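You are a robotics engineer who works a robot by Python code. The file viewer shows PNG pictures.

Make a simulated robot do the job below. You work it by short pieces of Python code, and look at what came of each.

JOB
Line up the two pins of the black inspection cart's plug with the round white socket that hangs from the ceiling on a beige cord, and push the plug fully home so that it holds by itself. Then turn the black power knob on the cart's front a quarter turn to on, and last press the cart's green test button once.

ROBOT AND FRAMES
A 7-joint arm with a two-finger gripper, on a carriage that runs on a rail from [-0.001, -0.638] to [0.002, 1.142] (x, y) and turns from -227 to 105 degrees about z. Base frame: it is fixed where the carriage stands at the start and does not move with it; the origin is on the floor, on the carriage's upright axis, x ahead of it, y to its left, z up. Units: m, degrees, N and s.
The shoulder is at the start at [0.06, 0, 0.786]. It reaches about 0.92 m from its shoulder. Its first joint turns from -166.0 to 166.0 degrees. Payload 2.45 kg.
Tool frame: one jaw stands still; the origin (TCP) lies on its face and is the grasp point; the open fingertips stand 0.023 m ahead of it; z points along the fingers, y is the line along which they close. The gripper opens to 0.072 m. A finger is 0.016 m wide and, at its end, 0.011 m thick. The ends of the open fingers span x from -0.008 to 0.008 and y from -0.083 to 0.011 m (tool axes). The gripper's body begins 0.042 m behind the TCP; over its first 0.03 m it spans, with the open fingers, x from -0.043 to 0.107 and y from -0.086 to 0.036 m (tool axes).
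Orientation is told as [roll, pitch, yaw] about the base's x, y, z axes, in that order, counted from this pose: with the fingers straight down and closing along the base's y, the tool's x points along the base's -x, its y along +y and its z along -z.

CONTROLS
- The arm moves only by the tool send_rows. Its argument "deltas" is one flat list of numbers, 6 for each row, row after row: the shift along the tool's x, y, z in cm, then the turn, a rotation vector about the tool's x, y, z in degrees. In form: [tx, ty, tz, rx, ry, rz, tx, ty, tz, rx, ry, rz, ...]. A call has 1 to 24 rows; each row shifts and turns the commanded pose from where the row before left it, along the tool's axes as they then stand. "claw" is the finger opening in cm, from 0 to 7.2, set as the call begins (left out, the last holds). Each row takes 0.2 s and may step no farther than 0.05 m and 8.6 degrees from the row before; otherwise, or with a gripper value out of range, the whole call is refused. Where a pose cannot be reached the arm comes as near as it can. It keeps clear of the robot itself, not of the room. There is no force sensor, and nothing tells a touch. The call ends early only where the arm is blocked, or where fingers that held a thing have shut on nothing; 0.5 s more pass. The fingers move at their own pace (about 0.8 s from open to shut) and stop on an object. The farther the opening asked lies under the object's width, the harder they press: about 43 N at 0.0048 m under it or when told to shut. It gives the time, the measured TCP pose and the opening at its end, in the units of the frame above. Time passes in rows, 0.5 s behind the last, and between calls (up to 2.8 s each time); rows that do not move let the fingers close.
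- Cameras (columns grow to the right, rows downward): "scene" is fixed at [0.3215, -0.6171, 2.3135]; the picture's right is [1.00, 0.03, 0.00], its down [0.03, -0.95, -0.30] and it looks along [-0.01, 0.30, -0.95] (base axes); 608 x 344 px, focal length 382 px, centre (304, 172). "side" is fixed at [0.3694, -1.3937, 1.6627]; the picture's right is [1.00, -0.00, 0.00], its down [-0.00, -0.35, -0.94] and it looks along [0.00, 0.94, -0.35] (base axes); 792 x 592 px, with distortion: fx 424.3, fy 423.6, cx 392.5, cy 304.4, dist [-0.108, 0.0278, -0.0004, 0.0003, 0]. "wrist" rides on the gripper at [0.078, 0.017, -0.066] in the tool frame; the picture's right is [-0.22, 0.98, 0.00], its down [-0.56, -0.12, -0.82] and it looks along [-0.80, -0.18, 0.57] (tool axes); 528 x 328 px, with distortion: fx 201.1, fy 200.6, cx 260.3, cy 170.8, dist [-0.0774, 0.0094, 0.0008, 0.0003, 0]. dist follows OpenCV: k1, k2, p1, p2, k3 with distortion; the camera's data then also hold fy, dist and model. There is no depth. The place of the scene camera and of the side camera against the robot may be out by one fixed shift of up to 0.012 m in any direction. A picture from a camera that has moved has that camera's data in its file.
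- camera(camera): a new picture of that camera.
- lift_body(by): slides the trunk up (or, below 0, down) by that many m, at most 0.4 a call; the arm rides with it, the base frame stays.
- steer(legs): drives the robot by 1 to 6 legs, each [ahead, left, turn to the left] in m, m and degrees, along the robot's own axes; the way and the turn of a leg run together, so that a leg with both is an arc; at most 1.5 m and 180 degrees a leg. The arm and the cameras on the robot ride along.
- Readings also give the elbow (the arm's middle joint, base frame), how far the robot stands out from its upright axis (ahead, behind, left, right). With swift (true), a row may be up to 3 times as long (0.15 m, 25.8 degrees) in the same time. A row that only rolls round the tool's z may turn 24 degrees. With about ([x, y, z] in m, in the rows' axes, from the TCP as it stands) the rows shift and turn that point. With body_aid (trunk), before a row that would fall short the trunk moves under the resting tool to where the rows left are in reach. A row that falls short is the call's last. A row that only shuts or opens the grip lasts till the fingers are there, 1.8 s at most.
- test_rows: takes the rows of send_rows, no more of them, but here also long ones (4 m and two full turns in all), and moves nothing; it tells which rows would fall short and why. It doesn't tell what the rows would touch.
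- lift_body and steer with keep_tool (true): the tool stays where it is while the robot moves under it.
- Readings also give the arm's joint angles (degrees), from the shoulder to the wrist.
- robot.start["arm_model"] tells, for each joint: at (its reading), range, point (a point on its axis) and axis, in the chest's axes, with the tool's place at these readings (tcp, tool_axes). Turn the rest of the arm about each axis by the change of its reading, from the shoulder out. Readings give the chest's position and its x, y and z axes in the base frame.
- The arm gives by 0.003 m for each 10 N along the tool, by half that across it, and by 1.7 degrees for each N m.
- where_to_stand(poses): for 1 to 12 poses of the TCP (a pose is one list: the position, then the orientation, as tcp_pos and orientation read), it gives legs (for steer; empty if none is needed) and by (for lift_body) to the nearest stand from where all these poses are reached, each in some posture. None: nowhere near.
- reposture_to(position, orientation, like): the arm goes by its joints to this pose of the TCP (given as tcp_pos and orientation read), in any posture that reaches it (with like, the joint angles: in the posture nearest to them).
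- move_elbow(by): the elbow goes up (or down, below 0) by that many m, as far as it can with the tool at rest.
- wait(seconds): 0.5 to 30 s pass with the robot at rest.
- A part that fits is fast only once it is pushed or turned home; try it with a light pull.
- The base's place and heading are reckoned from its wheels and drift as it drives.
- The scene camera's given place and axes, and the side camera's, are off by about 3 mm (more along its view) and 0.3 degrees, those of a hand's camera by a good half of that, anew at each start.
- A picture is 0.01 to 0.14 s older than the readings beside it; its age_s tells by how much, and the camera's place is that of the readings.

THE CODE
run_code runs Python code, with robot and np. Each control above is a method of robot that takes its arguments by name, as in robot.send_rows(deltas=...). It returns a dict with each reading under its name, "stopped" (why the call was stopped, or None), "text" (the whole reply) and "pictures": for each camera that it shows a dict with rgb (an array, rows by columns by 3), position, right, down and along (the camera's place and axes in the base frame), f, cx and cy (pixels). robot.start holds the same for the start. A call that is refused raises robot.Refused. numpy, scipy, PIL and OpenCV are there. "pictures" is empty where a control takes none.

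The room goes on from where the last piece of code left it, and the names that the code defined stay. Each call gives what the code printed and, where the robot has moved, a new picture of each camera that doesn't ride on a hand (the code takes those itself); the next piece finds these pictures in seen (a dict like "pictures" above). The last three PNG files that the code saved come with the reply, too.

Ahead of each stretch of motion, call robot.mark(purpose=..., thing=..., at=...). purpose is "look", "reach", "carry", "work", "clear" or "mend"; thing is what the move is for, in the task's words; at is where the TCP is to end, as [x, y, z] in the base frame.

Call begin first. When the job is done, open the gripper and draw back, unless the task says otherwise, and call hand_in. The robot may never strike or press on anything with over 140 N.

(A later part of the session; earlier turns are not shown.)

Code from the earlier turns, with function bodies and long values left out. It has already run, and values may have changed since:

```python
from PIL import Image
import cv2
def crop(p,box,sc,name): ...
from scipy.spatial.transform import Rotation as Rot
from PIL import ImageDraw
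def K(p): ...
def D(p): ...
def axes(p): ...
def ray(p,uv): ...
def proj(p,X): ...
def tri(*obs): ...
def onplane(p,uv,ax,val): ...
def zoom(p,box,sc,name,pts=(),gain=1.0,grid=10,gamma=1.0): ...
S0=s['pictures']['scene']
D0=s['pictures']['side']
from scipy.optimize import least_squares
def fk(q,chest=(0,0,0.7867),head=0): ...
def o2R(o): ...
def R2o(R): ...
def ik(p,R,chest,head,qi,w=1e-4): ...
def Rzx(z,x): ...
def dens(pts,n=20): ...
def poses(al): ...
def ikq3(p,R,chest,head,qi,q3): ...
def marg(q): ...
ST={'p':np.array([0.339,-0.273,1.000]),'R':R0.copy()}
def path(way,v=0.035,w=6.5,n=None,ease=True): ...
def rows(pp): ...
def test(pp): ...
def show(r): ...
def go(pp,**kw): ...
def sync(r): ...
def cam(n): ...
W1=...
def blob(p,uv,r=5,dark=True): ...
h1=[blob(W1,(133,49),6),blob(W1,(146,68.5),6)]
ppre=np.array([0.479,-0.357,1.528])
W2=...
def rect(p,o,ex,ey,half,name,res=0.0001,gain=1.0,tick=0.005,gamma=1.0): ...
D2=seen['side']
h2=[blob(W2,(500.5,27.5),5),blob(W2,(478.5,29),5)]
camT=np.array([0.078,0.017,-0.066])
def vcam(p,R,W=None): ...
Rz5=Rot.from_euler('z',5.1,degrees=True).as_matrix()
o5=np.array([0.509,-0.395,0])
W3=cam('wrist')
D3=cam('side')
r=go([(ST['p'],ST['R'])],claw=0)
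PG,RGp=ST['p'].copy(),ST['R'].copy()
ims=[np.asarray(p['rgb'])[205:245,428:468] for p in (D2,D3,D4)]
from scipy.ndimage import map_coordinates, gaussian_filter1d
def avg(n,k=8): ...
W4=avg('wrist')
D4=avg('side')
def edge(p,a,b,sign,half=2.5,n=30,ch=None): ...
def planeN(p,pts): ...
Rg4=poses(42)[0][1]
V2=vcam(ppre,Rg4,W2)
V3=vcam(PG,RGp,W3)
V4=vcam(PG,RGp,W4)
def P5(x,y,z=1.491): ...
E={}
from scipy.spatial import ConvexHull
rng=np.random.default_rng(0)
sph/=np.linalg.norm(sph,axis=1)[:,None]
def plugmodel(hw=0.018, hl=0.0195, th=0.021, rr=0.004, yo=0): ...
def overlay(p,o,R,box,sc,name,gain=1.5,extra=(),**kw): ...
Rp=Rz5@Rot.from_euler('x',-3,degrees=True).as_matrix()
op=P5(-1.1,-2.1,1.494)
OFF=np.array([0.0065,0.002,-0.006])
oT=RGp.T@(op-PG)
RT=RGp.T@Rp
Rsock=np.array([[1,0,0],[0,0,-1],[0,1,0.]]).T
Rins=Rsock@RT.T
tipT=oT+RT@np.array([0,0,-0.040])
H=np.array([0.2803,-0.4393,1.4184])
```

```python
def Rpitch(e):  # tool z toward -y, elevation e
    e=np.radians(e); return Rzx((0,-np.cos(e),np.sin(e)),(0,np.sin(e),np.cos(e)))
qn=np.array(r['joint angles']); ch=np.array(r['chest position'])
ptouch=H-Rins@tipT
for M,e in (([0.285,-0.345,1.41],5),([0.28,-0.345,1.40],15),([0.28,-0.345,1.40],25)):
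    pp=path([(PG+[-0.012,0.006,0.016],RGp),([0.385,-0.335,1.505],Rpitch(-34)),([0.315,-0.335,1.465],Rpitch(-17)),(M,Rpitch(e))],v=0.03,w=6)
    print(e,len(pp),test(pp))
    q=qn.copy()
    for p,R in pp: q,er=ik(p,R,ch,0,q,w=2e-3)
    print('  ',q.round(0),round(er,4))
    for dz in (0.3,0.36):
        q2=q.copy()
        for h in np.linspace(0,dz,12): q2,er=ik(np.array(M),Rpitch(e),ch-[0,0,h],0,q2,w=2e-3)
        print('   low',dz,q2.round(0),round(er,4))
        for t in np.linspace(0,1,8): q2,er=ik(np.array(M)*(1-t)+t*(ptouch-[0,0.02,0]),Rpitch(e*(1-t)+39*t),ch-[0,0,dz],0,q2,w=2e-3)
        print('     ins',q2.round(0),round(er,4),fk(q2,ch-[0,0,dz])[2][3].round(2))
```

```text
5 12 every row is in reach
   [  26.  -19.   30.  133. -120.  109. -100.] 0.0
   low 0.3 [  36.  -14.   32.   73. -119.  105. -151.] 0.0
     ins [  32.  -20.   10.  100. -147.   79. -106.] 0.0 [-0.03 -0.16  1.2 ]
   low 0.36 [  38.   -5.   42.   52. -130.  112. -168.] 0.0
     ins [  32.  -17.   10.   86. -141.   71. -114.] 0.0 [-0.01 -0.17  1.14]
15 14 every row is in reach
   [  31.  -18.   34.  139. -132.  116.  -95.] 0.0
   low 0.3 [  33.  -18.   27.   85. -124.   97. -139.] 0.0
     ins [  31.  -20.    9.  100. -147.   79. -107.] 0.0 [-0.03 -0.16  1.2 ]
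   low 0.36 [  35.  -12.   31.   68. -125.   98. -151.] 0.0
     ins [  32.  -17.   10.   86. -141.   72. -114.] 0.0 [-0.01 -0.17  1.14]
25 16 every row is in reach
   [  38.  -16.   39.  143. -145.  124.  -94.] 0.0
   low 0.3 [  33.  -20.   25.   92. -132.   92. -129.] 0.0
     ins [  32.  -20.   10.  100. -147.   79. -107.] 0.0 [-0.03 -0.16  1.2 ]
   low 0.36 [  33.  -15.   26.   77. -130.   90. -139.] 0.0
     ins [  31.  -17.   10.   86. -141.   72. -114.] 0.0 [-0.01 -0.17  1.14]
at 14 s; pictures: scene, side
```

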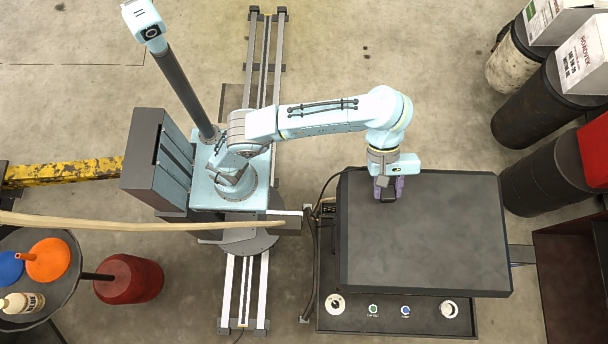

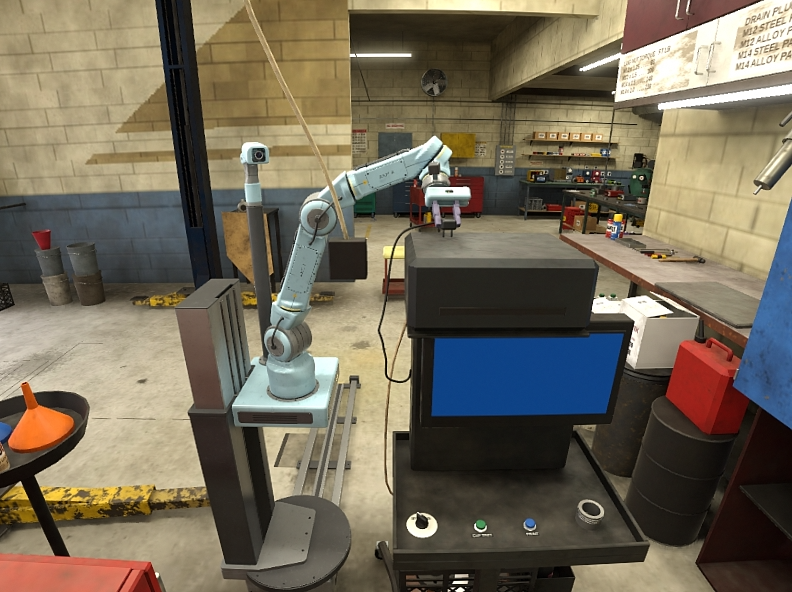

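```python
M=np.array([0.268,-0.345,1.395])
pp=path([(PG+[-0.012,0.006,0.016],RGp),([0.385,-0.335,1.505],Rpitch(-34)),([0.305,-0.33,1.465],Rpitch(-17)),(M,Rpitch(15))],v=0.03,w=6)
t=test(pp);print(t)
if 'every row' in t:
    robot.mark(purpose='carry',thing="the cart's plug",at=[float(x) for x in ptouch.round(4)])
    r=go(pp); W5=avg('wrist',4); r5=r
    if not r['stopped']:
        r=robot.lift_body(by=-0.33,keep_tool=True); show(r); r6=r
        W6=avg('wrist',6); D6=avg('side',4); S6=avg('scene',4)
        zoom(W6,(0,0,528,328),2,'a.png',grid=50); zoom(D6,(290,200,450,420),5,'b.png',gain=1.3); zoom(S6,(240,130,360,245),8,'c.png')
```

```text
every row is in reach
{'stopped': None, 't': 17.5, 'tcp_pos': [0.2683, -0.3438, 1.3925], 'orientation': [-179.3, 74.9, -89.3], 'gripper_width': 0.0351, 'joint angles': [37.4, -20.9, 38.1, 141.3, -128.0, 109.9, -90.4], 'elbow': [-0.0173, -0.1263, 1.4954], 'chest position': [-0.0015, -0.2186, 1.1051], 'robot x, y, heading': [0.001, -0.2169, -0.0], 'trunk travel left (down, up)': [-0.588, 0.002]}
 err mm [ 0.3  1.2 -2.5] deg [-0.1  -0.18  0.02]
{'stopped': None, 't': 18.9, 'tcp_pos': [0.2687, -0.3453, 1.3939], 'orientation': [-179.3, 75.0, -89.3], 'gripper_width': 0.0351, 'joint angles': [36.0, -24.4, 33.4, 134.3, -126.4, 104.3, -97.7], 'elbow': [-0.0427, -0.1194, 1.4395], 'chest position': [-0.001, -0.2181, 1.0564], 'robot x, y, heading': [0.001, -0.2169, -0.0], 'trunk travel left (down, up)': [-0.539, 0.051]}
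at 19 s; pictures: scene, side, a.png, b.png, c.png
```

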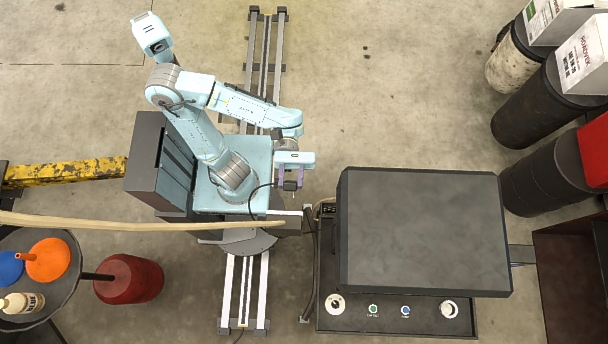

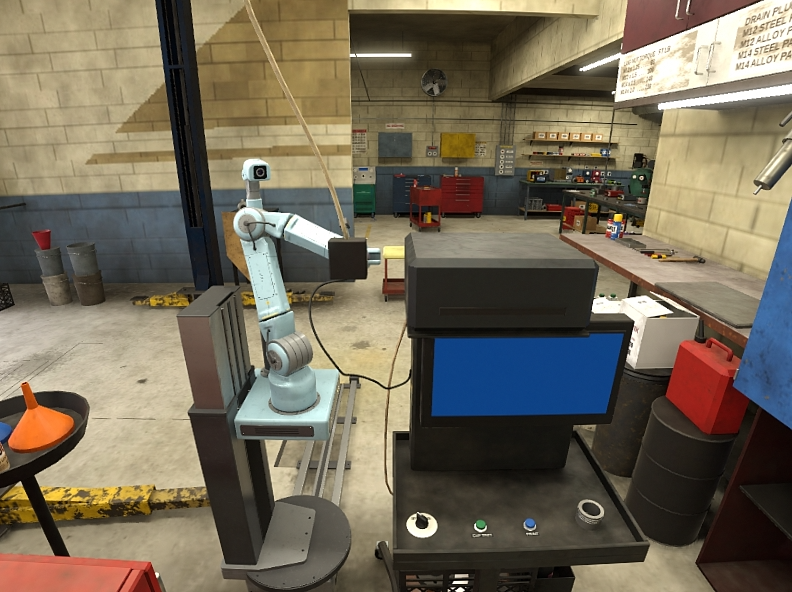

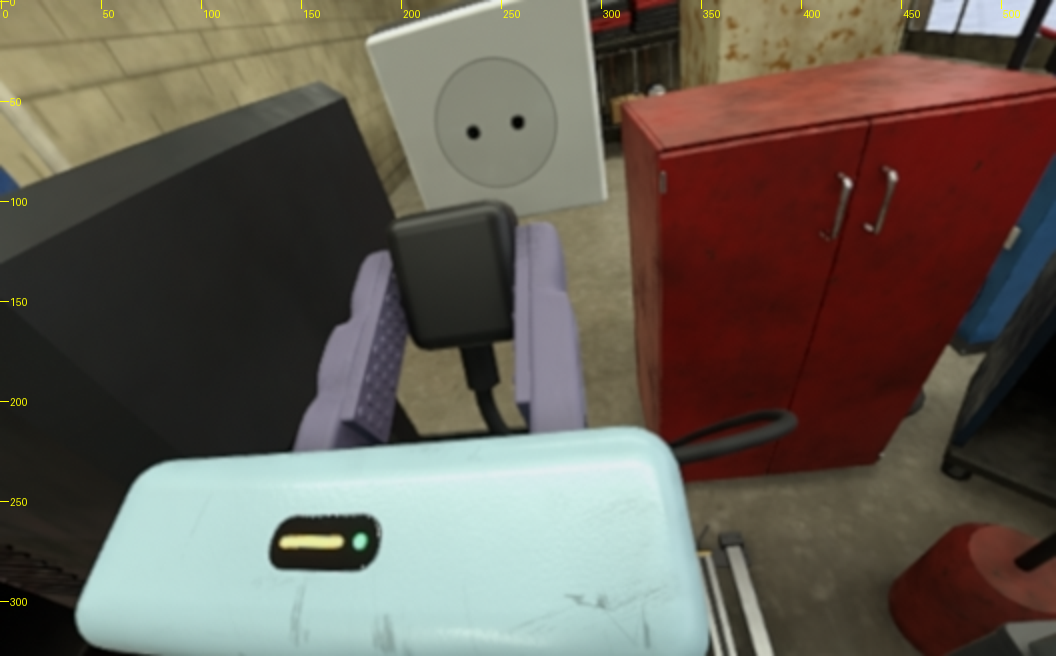

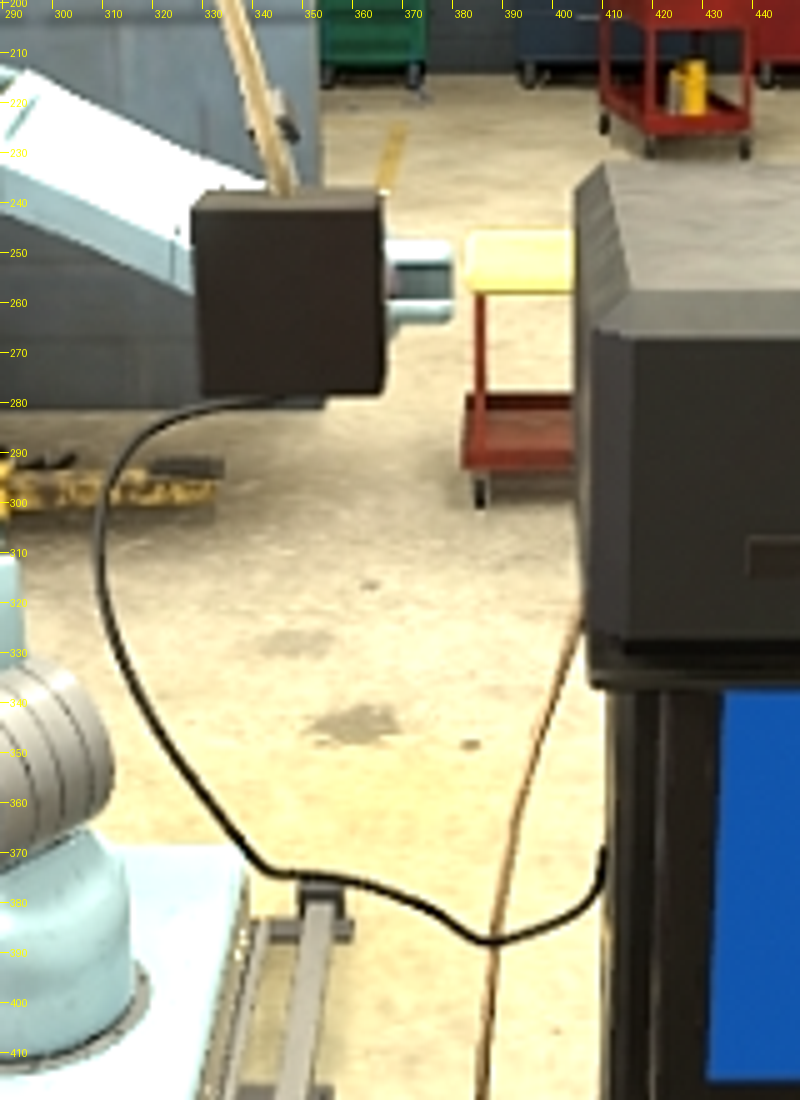

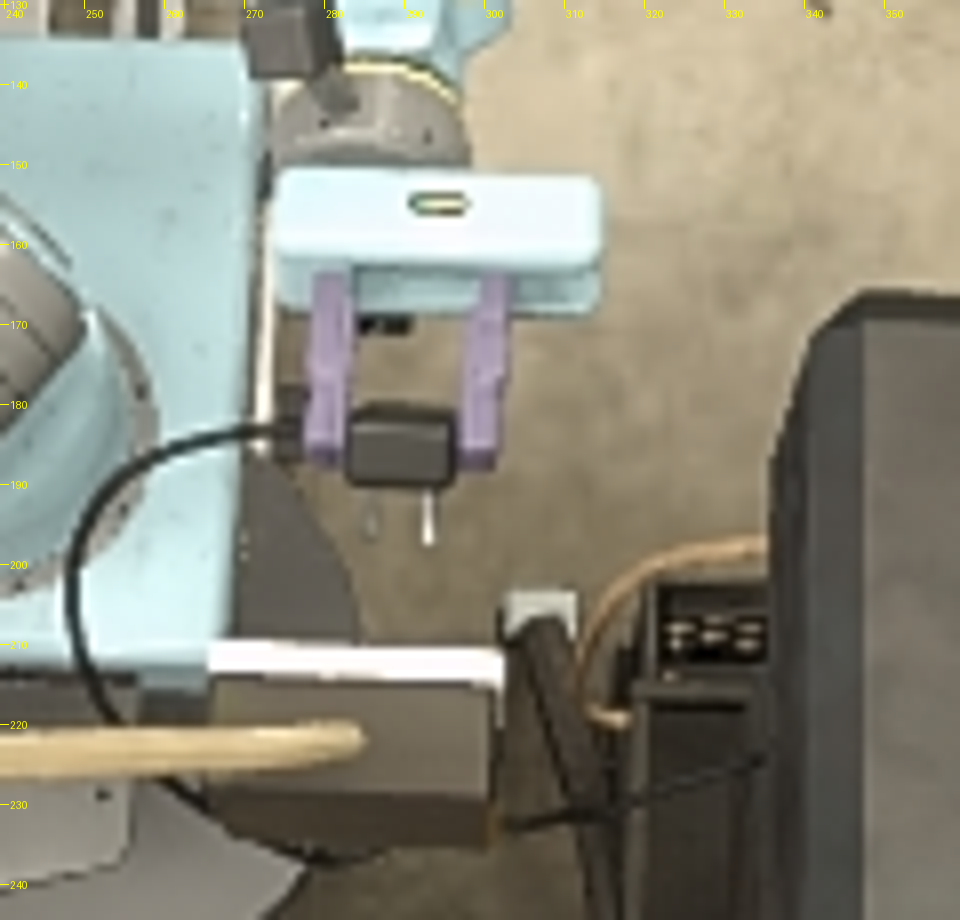

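```python
print(r6['text'])
print('mast head',tri((S0,(196,33)),(D0,(281,243))),'neck',tri((S0,(200.5,52)),(D0,(280,277))),'foot',tri((S0,(226,120)),(D0,(290,403))))
for e in (25,32,39):
    print(e,test(path([(ptouch+[0,0.01,0],Rpitch(e))])))
print(test(path([(ptouch+[0,0.01,0],Rins),(ptouch-[0,0.035,0],Rins)])))
print(robot.where_to_stand(poses=[list(ptouch+[0,0.03,0])+list(R2o(Rins)),list(ptouch-[0,0.035,0])+list(R2o(Rins))])['text'])
```

```text
t: 18.9
tcp_pos: [0.2687, -0.3453, 1.3939]
orientation: [-179.3, 75.0, -89.3]
gripper_width: 0.0351
joint angles: [36.0, -24.4, 33.4, 134.3, -126.4, 104.3, -97.7]
elbow: [-0.0427, -0.1194, 1.4395]
out of reach, approached as far as the arm can: row 1
trunk travel left (down, up): [-0.539, 0.051]
robot x, y, heading: [0.001, -0.2169, -0.0]
stands out: [0.348, 0.228, 1.571, 0.629]
chest position: [-0.001, -0.2181, 1.0564]
chest axes: [[1.0, 0.0, 0.0], [0.0, 1.0, 0.0], [0.0, 0.0, 1.0]]
mast head (array([-0.0335,  0.1269,  1.3308]), [0.0006, 0.0006]) neck (array([-0.0579,  0.1558,  1.192 ]), [0.0018, 0.0018]) foot (array([-0.0813,  0.1761,  0.6086]), [0.0068, 0.0068])
25 every row is in reach
32 every row is in reach
39 every row is in reach
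every row is in reach
legs: []
by: 0.0
at 19 s; pictures: scene, side
```

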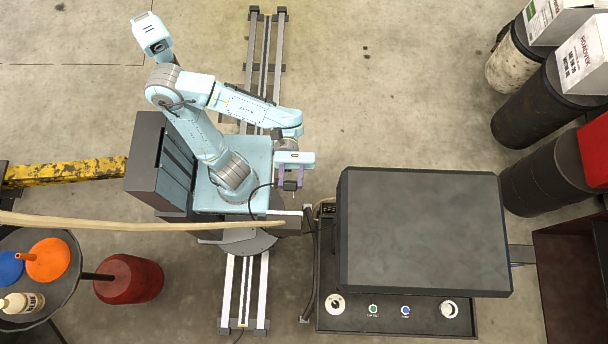

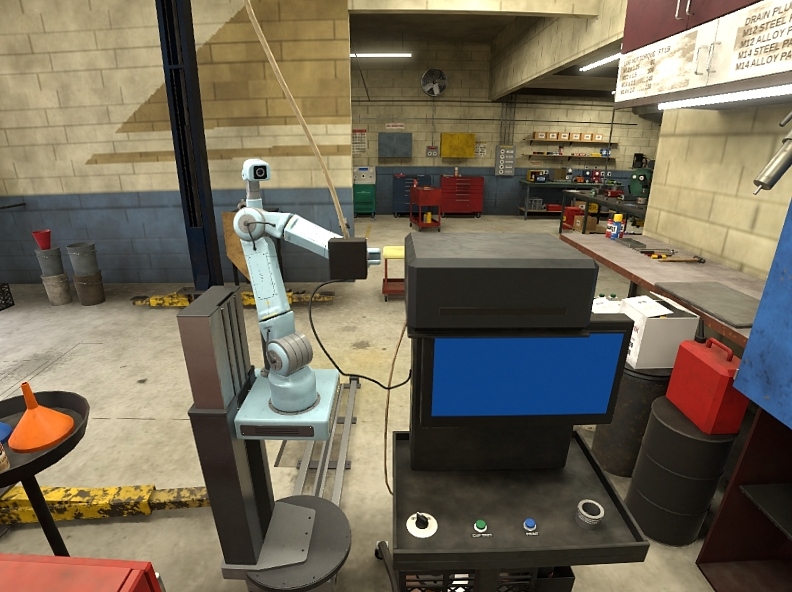

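```python
def rpose(r): return np.array(r['tcp_pos']),o2R(r['orientation'])
V6=vcam(*rpose(r6),W6); V5=vcam(*rpose(r5),W5)
h6=[blob(W6,(258.5,61),6),blob(W6,(236.5,66),6)]; print(h6)
for V in (V6,W6): print([onplane(V,tuple(h),1,-0.4393) for h in h6],V['position'])
print([tri((W1,tuple(a)),(W2,tuple(b)),(W6,tuple(c))) for a,b,c in zip(h1,h2,h6)])
rect(V6,H,(-1,0,0),(0,0,1),0.05,'a.png',gain=1.2)
rect(W1,H,(-1,0,0),(0,0,1),0.05,'b.png',gain=1.2)
T6=vcam(np.zeros(3),np.eye(3),W6)
overlay(T6,oT,RT,(175,90,285,210),8,'c.png',gain=2.2,extra=np.vstack(list(E['4'].values())))
```

```text
[array([258.42498265,  60.76219672]), array([236.26607058,  65.86111676])]
[array([ 0.2702, -0.4393,  1.4207]), array([ 0.2889, -0.4393,  1.4208])] [ 0.25148092 -0.26136926  1.45210768]
[array([ 0.2698, -0.4393,  1.4202]), array([ 0.2886, -0.4393,  1.4202])] [ 0.2509 -0.2611  1.4517]
[(array([ 0.2705, -0.4394,  1.4191]), [0.0012, 0.0001, 0.0013]), (array([ 0.2893, -0.4393,  1.4192]), [0.0014, 0.0003, 0.0011])]
at 19 s; pictures: a.png, b.png, c.png
```

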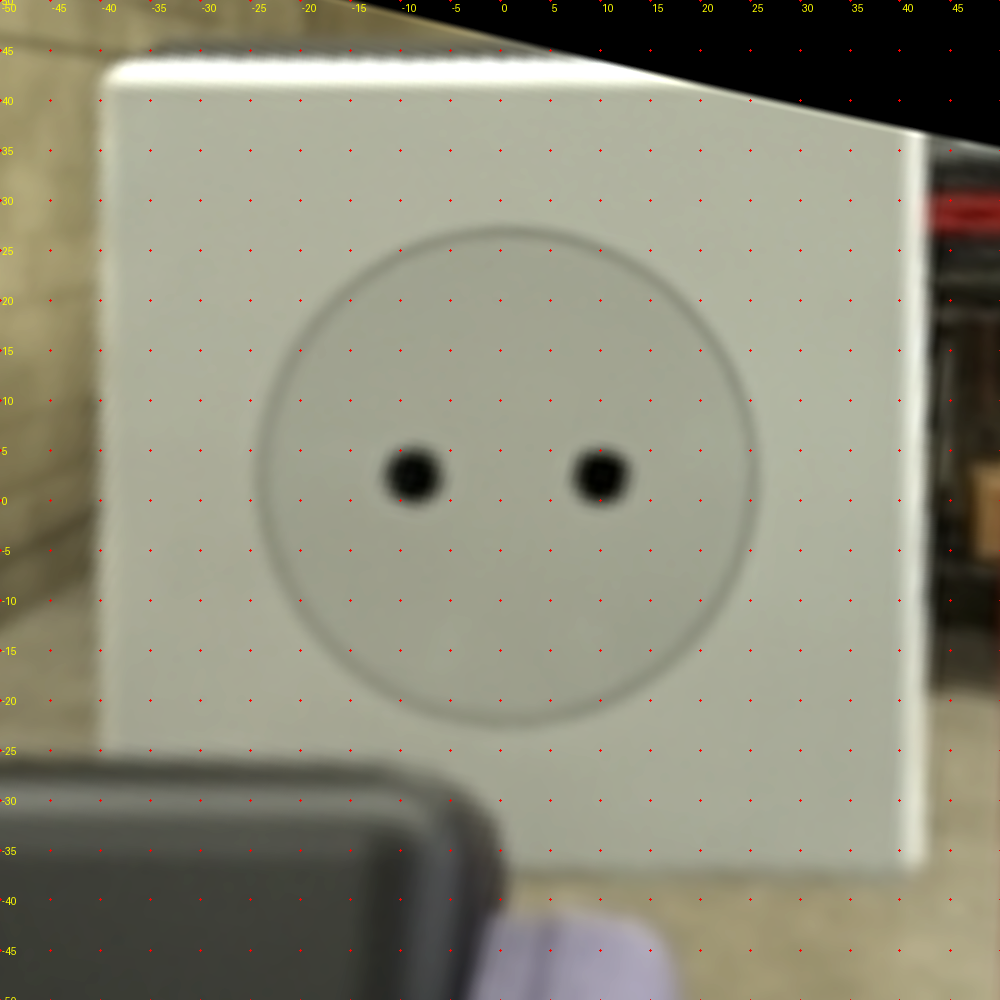

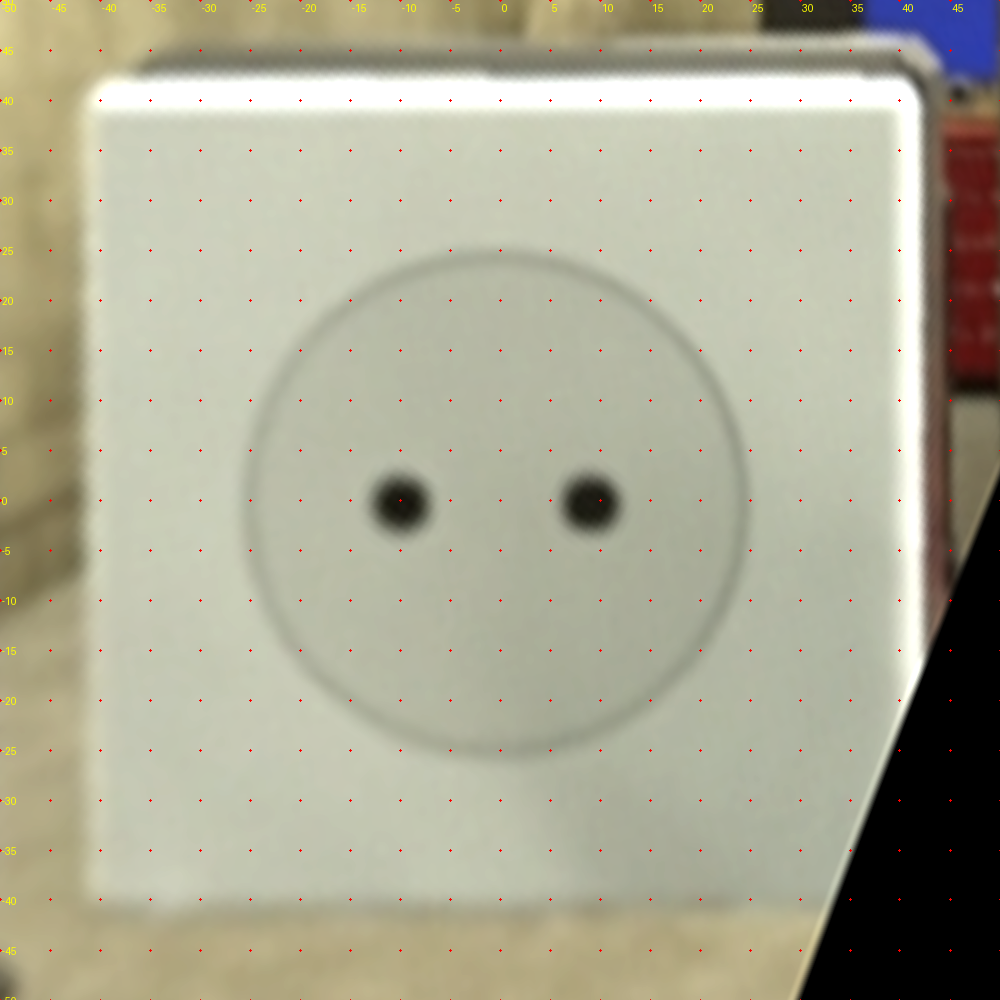

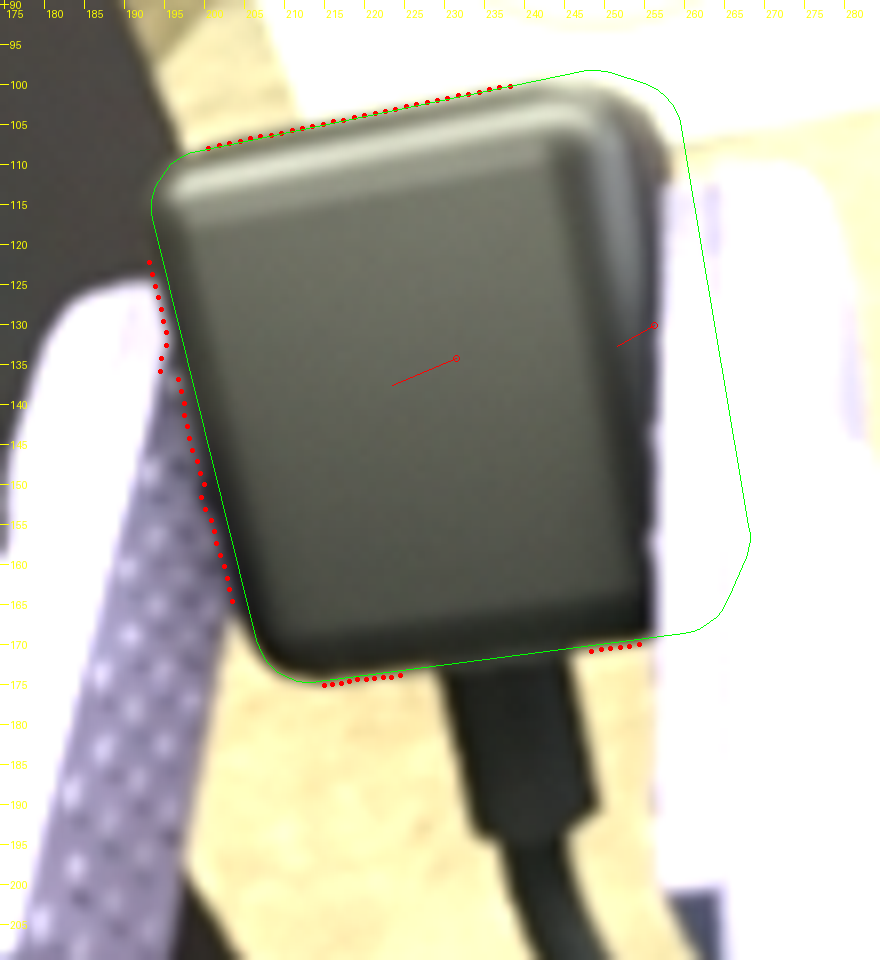

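```python
def sil_res(p,pts,o,R,hw,hl,th,rr):
    # distance of each ray from the inner box, less the fillet radius
    out=[]; lo=np.array([-(hw-rr),-(hl-rr),-th+rr]); hi=np.array([hw-rr,hl-rr,-rr])
    c=R.T@(np.array(p['position'])-o); d=pts@R
    t=np.linspace(0.07,0.19,1201); X=c+d[:,None,:]*t[None,:,None]
    ex=np.maximum(lo-X,X-hi); dist=np.linalg.norm(np.clip(ex,0,None),axis=2)+np.minimum(ex.max(2),0)
    return dist.min(1)-rr
def outline(p,poly,half=2.5):
    out=[]
    for a,b in zip(poly[:-1],poly[1:]):
        n=max(2,int(np.linalg.norm(np.array(a)-b)/1.5)); out.append(edge(p,a,b,+1,half=half,n=n)[:-1])
    return np.vstack(out)
o2=np.vstack([outline(W2,[(217,121.5),(206,122.5),(202,120.5),(199.5,116),(190,76),(189.5,71.5),(191.5,67.5),(196,64.5),(229,56),(233,56),(238,59),(242,63),(244,69)],2),outline(W2,[(247,113),(243,115.5),(237,117)],2)])
o4=np.vstack([outline(W4,[(225,174),(213,175),(208,173),(204,167),(197,138)],2),outline(W4,[(193.7,125),(192.3,117),(193.5,112.5),(198,108.5),(239,100),(245,99.3),(251,101),(255,104.5),(257,108)],1.5),outline(W4,[(254,170),(248,171)],2)])
o3=np.vstack([outline(W3,[(224,174),(212,175),(207,173),(203,167),(192.5,125),(191.3,117),(192.5,112.5),(197,108.5),(238,100),(244,99.6),(250,101),(254,104.5),(256,108)],1.5)])
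T=vcam(np.zeros(3),np.eye(3))
d2,d3,d4=[np.array([ray(T,tuple(u))[1] for u in o]) for o in (o2,o3,o4)]
o2T=Rg4.T@(op-ppre); R2T=Rg4.T@Rp
def unpack(x,hw):
    sh=(hw,x[0]/1e3,x[1]/1e3,x[2]/1e3)
    A=(o2T+R2T@x[3:6]/1e3,R2T@Rot.from_rotvec(x[6:9],degrees=True).as_matrix())
    B=(oT+RT@x[9:12]/1e3,RT@Rot.from_rotvec(x[12:15],degrees=True).as_matrix())
    C=(B[0]+RT@np.r_[x[15:17],0]/1e3,B[1])
    return sh,A,B,C
for hw in (0.0175,0.018):
    def f(x):
        sh,A,B,C=unpack(x,hw)
        return np.r_[sil_res(T,d2,*A,*sh)/2e-4,sil_res(T,d4,*B,*sh)/2e-4,sil_res(T,d3,*C,*sh)/2e-4,(x[1]-20.5)/1,x[7]/0.4,x[13]/0.3,x[14]/0.3,(x[6]-x[12])/1.0]
    q=least_squares(f,np.r_[19.5,21,4.5,np.zeros(14)],loss='soft_l1',diff_step=None)
    print(hw,q.x.round(2),q.cost)
    sh,A,B,C=unpack(q.x,hw); print(' centre in tool',B[0].round(4),'cam in plug',(B[1].T@(camT-B[0])).round(4))
    if hw==0.0175: FIT=(sh,A,B)
sh,A,B=FIT
kw=dict(hw=sh[0],hl=sh[1],th=sh[2],rr=sh[3])
overlay(vcam(np.zeros(3),np.eye(3),W2),*A,(175,45,265,150),9,'a.png',extra=o2,**kw)
overlay(vcam(np.zeros(3),np.eye(3),W4),*B,(175,90,285,210),8,'b.png',extra=o4,**kw)
for dx,dz,e in ((0.005,-0.005,41),(-0.005,-0.005,41),(-0.005,0.005,41)):
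    pt=ptouch+[dx,0,dz]; print(test(path([(pt+[0,0.015,0],Rpitch(e)),(pt-[0,0.04,0],Rpitch(e)),(pt+[0,0.03,-0.02],Rpitch(e-3))])))
```

```text
0.0175 [ 1.913e+01  2.118e+01  6.060e+00  2.000e-01  2.000e-02  6.190e+00
 -8.000e-01 -4.000e-02 -5.400e-01  3.000e-02 -5.000e-02  4.800e+00
 -4.700e-01  7.000e-02 -2.100e-01  5.200e-01  1.100e-01] 20.806066555945915
 centre in tool [ 0.0072 -0.0176  0.0068] cam in plug [-0.0347 -0.0102  0.101 ]
0.018 [19.66 21.36  6.24  1.37 -0.59  2.59 -0.76 -0.03 -0.55  0.96  0.21  2.02
 -0.48  0.07 -0.22  0.53  0.12] 22.169492814743162
 centre in tool [ 0.0053 -0.0186  0.0088] cam in plug [-0.0357 -0.0105  0.1037]
every row is in reach
every row is in reach
every row is in reach
at 19 s; pictures: scene, side, a.png, b.png
```

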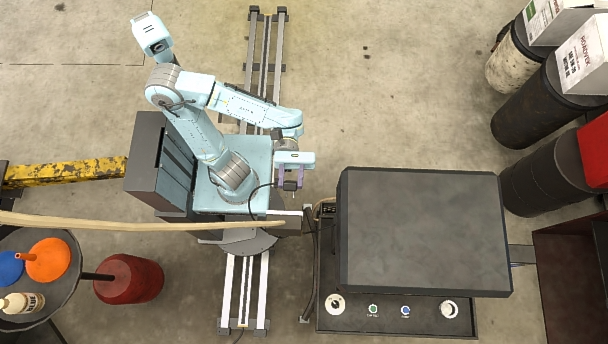

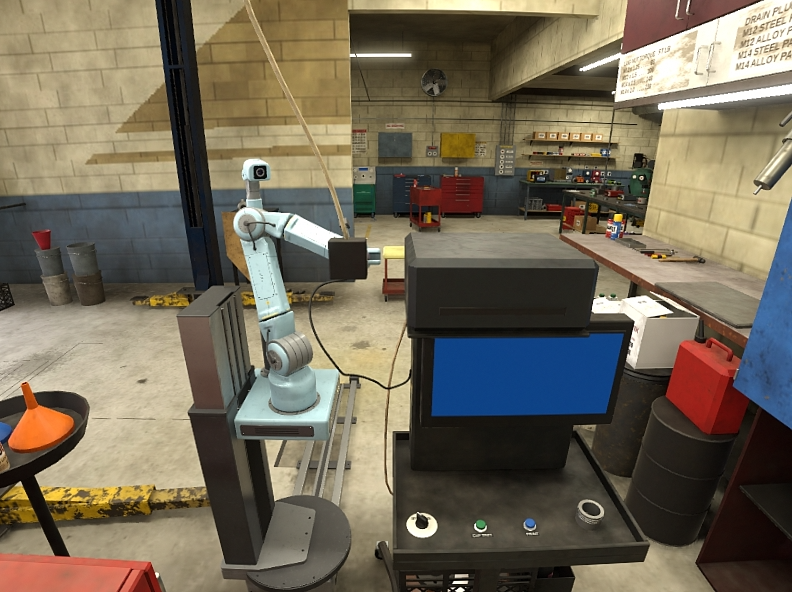

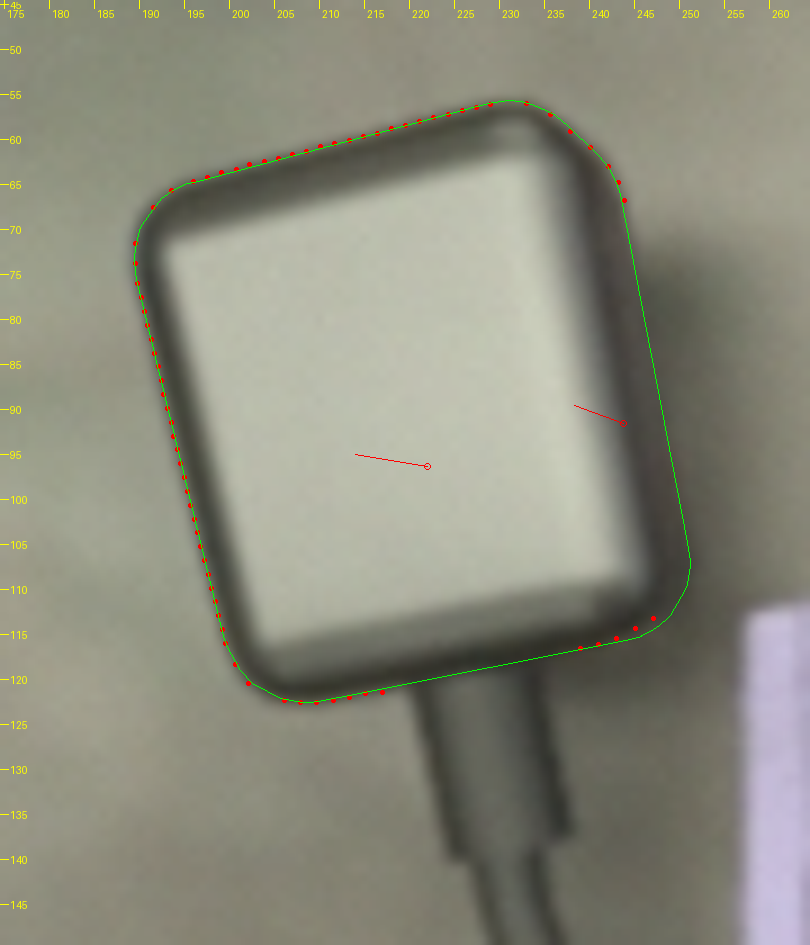

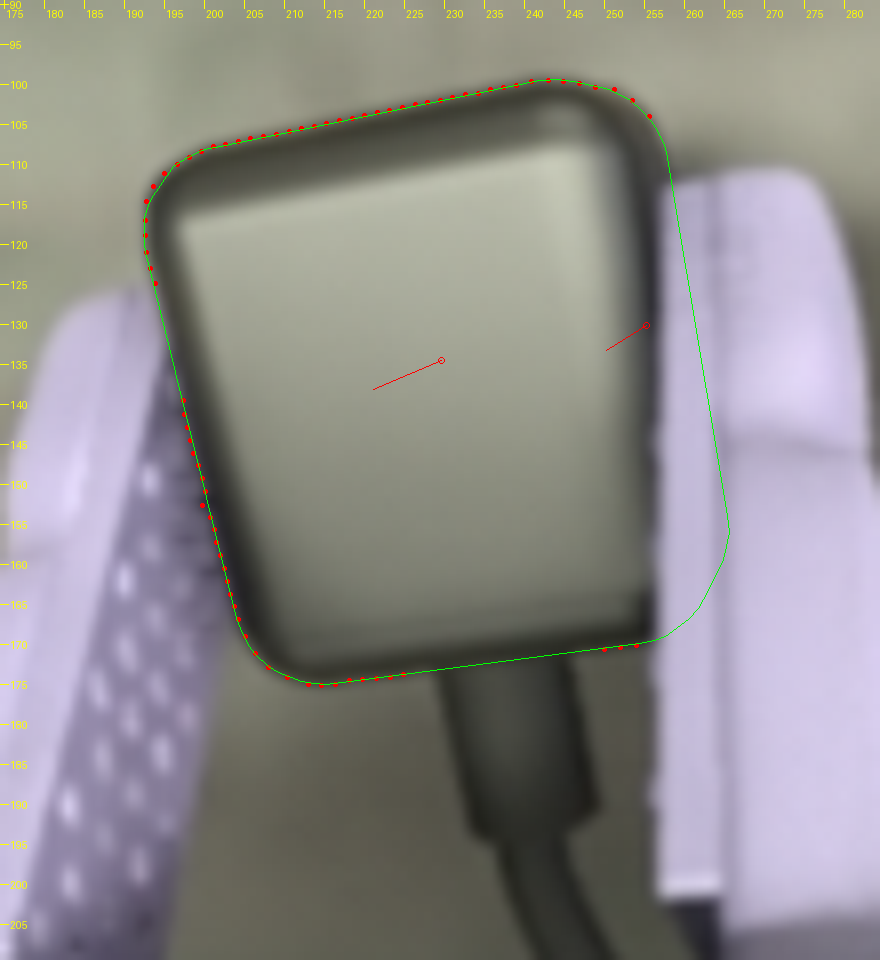

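```python
oT=np.array([0.0060,-0.0181,0.0080]); RT=RGp.T@Rz5@Rot.from_euler('x',-3.4,degrees=True).as_matrix()
Rins=Rsock@RT.T; tipT=oT+RT@np.array([0,0,-0.0405]); H=np.array([0.2797,-0.4400,1.4200])
ptouch=H-Rins@tipT; print(ptouch)
ST['p']=np.array([0.2682,-0.3451,1.3944])
pp=path([(ptouch+[0,0.007,0],Rins)],v=0.02,w=4.5); t=test(pp); print(len(pp),t)
if 'every row' in t:
    r=go(pp); r7=r; W7=avg('wrist',6); S7=avg('scene',6); D7=avg('side',4)
    V7=vcam(*rpose(r7),W7)
    zoom(W7,(0,0,528,328),2,'a.png',grid=50); rect(V7,H,(-1,0,0),(0,0,1),0.05,'b.png',gain=1.2); zoom(S7,(255,175,320,240),14,'c.png',grid=5)
```

```text
[ 0.2616     -0.39699111  1.41031984]
7 every row is in reach
{'stopped': None, 't': 20.7, 'tcp_pos': [0.2612, -0.3887, 1.4076], 'orientation': [180.0, 51.3, -90.0], 'gripper_width': 0.0351, 'joint angles': [49.4, -20.5, 30.7, 143.0, -161.3, 114.3, -84.8], 'elbow': [0.0031, -0.1232, 1.4479], 'chest position': [-0.0009, -0.218, 1.0559], 'robot x, y, heading': [0.001, -0.2169, -0.0], 'trunk travel left (down, up)': [-0.539, 0.051]}
 err mm [-0.4  1.3 -2.7] deg [-0.1  0.   0. ]
at 21 s; pictures: scene, side, a.png, b.png, c.png
```

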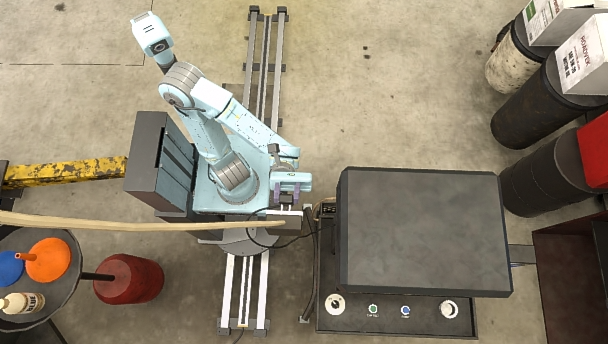

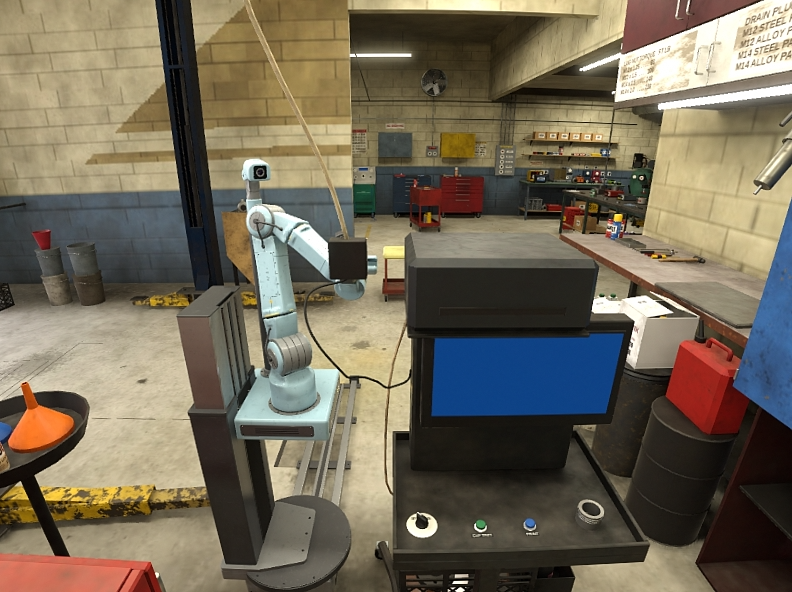

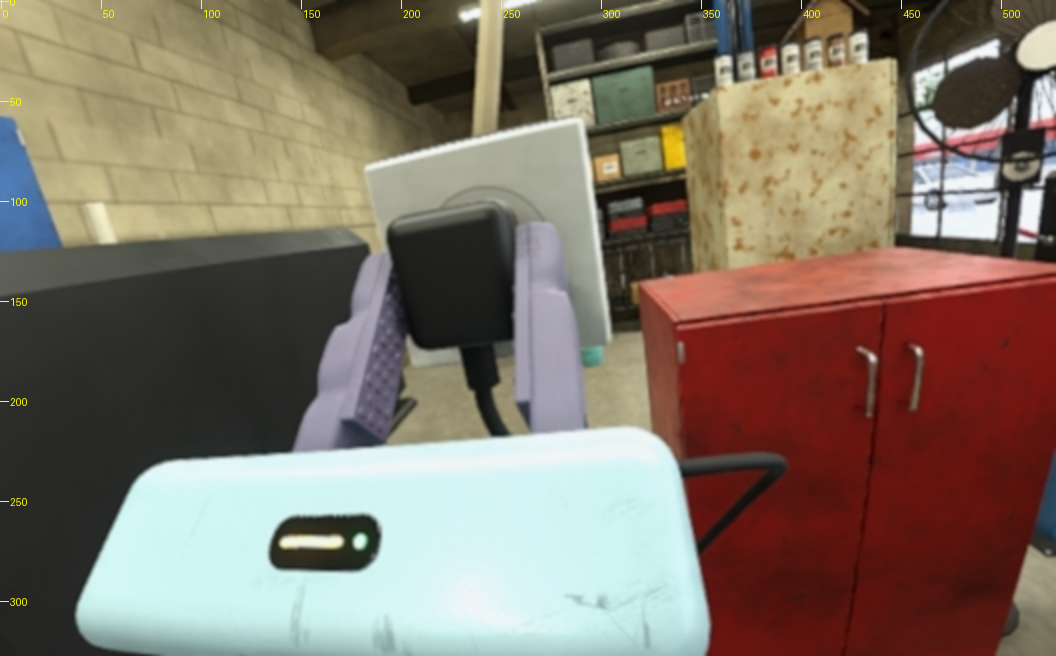

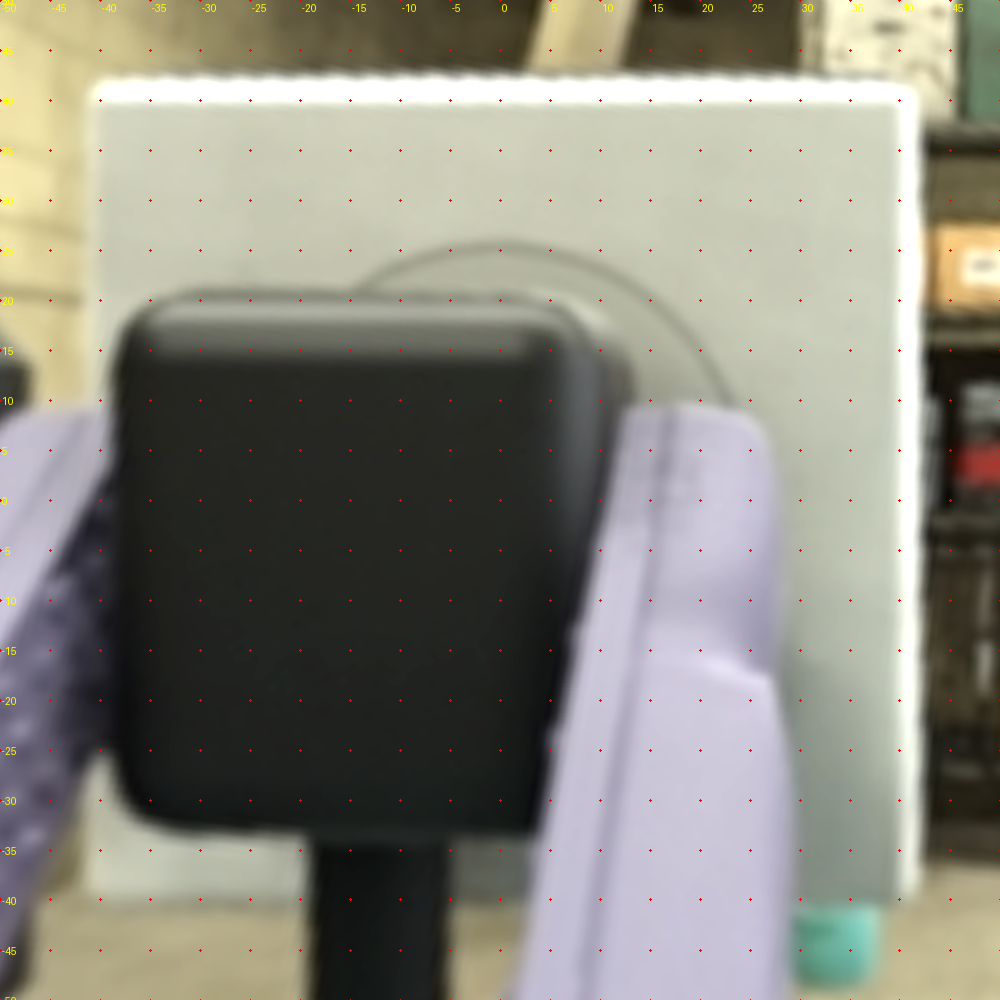

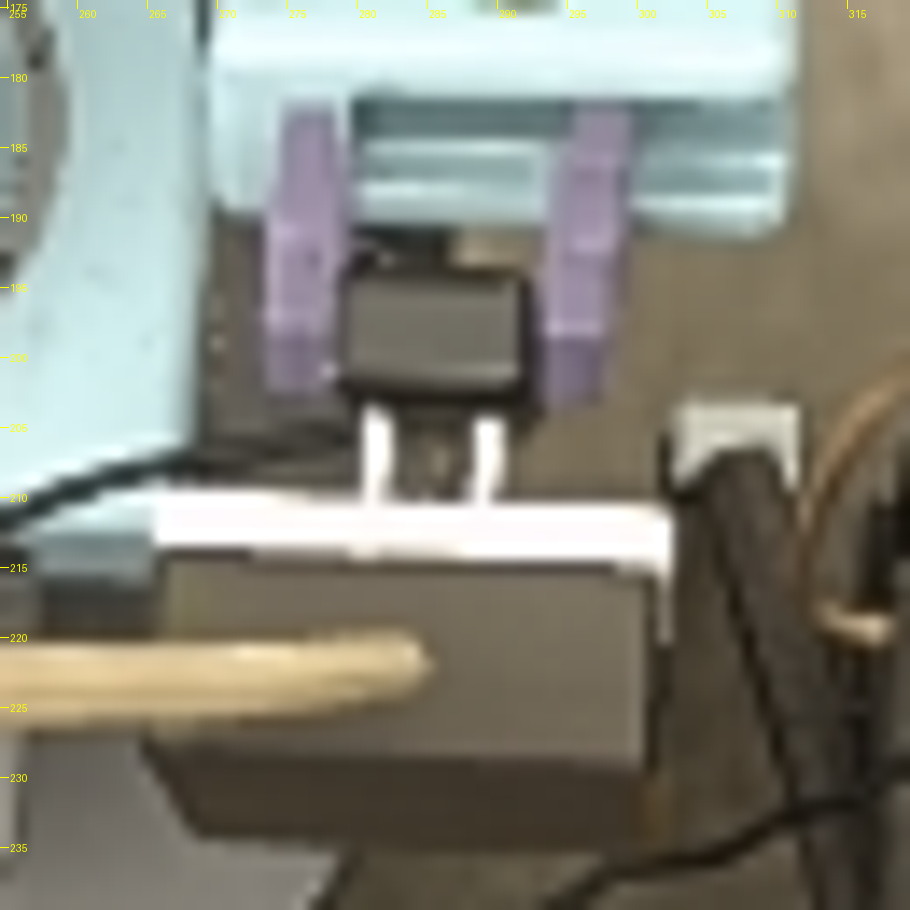

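```python
def ringfit(V,a0,a1,R=None,c0=(0,0)):
    im=rect(V,H,(-1,0,0),(0,0,1),0.05,None).astype(float).mean(2); im=cv2.GaussianBlur(im,(0,0),2)
    pts=[]
    for a in np.radians(np.linspace(a0,a1,50)):
        rr=np.arange(22.8,27.2,0.02); x=c0[0]+rr*np.cos(a); y=c0[1]+rr*np.sin(a)
        v=map_coordinates(im,[499.5-y*10,499.5+x*10],order=1); v=v-np.linspace(v[0],v[-1],len(v)); w=np.clip(-v+0.4*v.min(),0,None)
        pts.append([(w*x).sum()/w.sum(),(w*y).sum()/w.sum()])
    pts=np.array(pts); pts=pts[np.isfinite(pts).all(1)]
    f=lambda x:np.linalg.norm(pts-x[:2],axis=1)-(R if R else x[2])
    q=least_squares(f,[0,0,25.],loss='soft_l1',f_scale=0.1); return q.x.round(2),q.fun.std().round(3)
print('W6',ringfit(V6,0,360,c0=(0,0.7)),[((onplane(V6,tuple(h),1,H[1])-H)*1000).round(2) for h in h6])
print('W7',ringfit(V7,28,112),ringfit(V7,28,112,R=24.85))
p7,R7=rpose(r7); print('tip-H mm',((p7+R7@tipT-H)*1000).round(2))
g=S7['rgb'].mean(2)
for v in (205,206,207,208):
    us=[]
    for u0 in (281,289):
        a=(g[v,u0-3:u0+4]/255)**2.2; a=np.clip(a-0.15,0,None); us.append((a*np.arange(u0-3,u0+4)).sum()/a.sum())
    print(v,np.round(us,2),onplane(S7,(np.mean(us),v),2,1.4235))
print(g[210:214,262:269].round(0));print(g[211:215,299:306].round(0))
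print(onplane(S7,(265.45,211.5),2,1.4655),onplane(S7,(302.45,213),2,1.4655))
```

```text
W6 (array([ 0.08,  0.62, 24.53]), np.float64(0.045)) [array([-9.4,  0. ,  0.6]), array([9.4, 0. , 0.6])]
W7 (array([-0.25,  0.33, 24.87]), np.float64(0.029)) (array([-0.25,  0.35, 25.  ]), np.float64(0.029))
tip-H mm [-0.4   8.31 -2.64]
205 [281.45 289.41] [ 0.2704 -0.4198  1.4235]
206 [281.48 289.43] [ 0.2706 -0.4222  1.4235]
207 [281.49 289.42] [ 0.2707 -0.4246  1.4235]
208 [281.44 289.35] [ 0.2707 -0.427   1.4235]
[[198. 225. 247. 247. 253. 252. 254.]
 [240. 231. 226. 226. 252. 253. 253.]
 [208. 206. 203. 211. 253. 254. 253.]
 [131. 135. 133. 149. 248. 253. 253.]]
[[249. 237. 213. 149.  57.  50.  42.]
 [252. 251. 252. 250.  84.  55.  44.]
 [252. 252. 252. 254.  83.  53.  50.]
 [252. 251. 251. 251.  81.  50.  51.]]
[ 0.2285 -0.4456  1.4655] [ 0.3121 -0.4461  1.4655]
at 21 s; pictures: none, as the robot has not moved
```

```python
robot.mark(purpose='work',thing="the cart's plug into the round white socket",at=[0.2616,-0.416,1.4107])
p=ST['p'].copy()
r=go([(p+[0.0001,-0.0028,0.002],Rins),(p+[0.0002,-0.0058,0.003],Rins)]); r8=r
def check(r,name='b.png'):
    W=avg('wrist',5); V=vcam(*rpose(r),W); p_,R_=rpose(r)
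    print('ring',ringfit(V,32,95),ringfit(V,32,95,R=24.85),'tip-H mm',((p_+R_@tipT-H)*1000).round(2))
    rect(V,H,(-1,0,0),(0,0,1),0.05,name,gain=1.2); return W
W8=check(r8)
```

```text
{'stopped': None, 't': 21.4, 'tcp_pos': [0.2615, -0.3946, 1.4111], 'orientation': [179.9, 51.5, -90.1], 'gripper_width': 0.0351, 'joint angles': [49.4, -20.3, 29.5, 142.4, -161.6, 113.1, -84.3], 'elbow': [0.0067, -0.1247, 1.4489], 'chest position': [-0.001, -0.218, 1.0559], 'robot x, y, heading': [0.001, -0.2169, -0.0], 'trunk travel left (down, up)': [-0.539, 0.051]}
 err mm [-0.3  1.2 -2.2] deg [ 0.1   0.06 -0.02]
ring (array([-0.05,  1.1 , 24.29]), np.float64(0.088)) (array([-0.32,  0.57, 25.  ]), np.float64(0.091)) tip-H mm [-0.11  2.37  0.69]
at 21 s; pictures: scene, side, b.png
```

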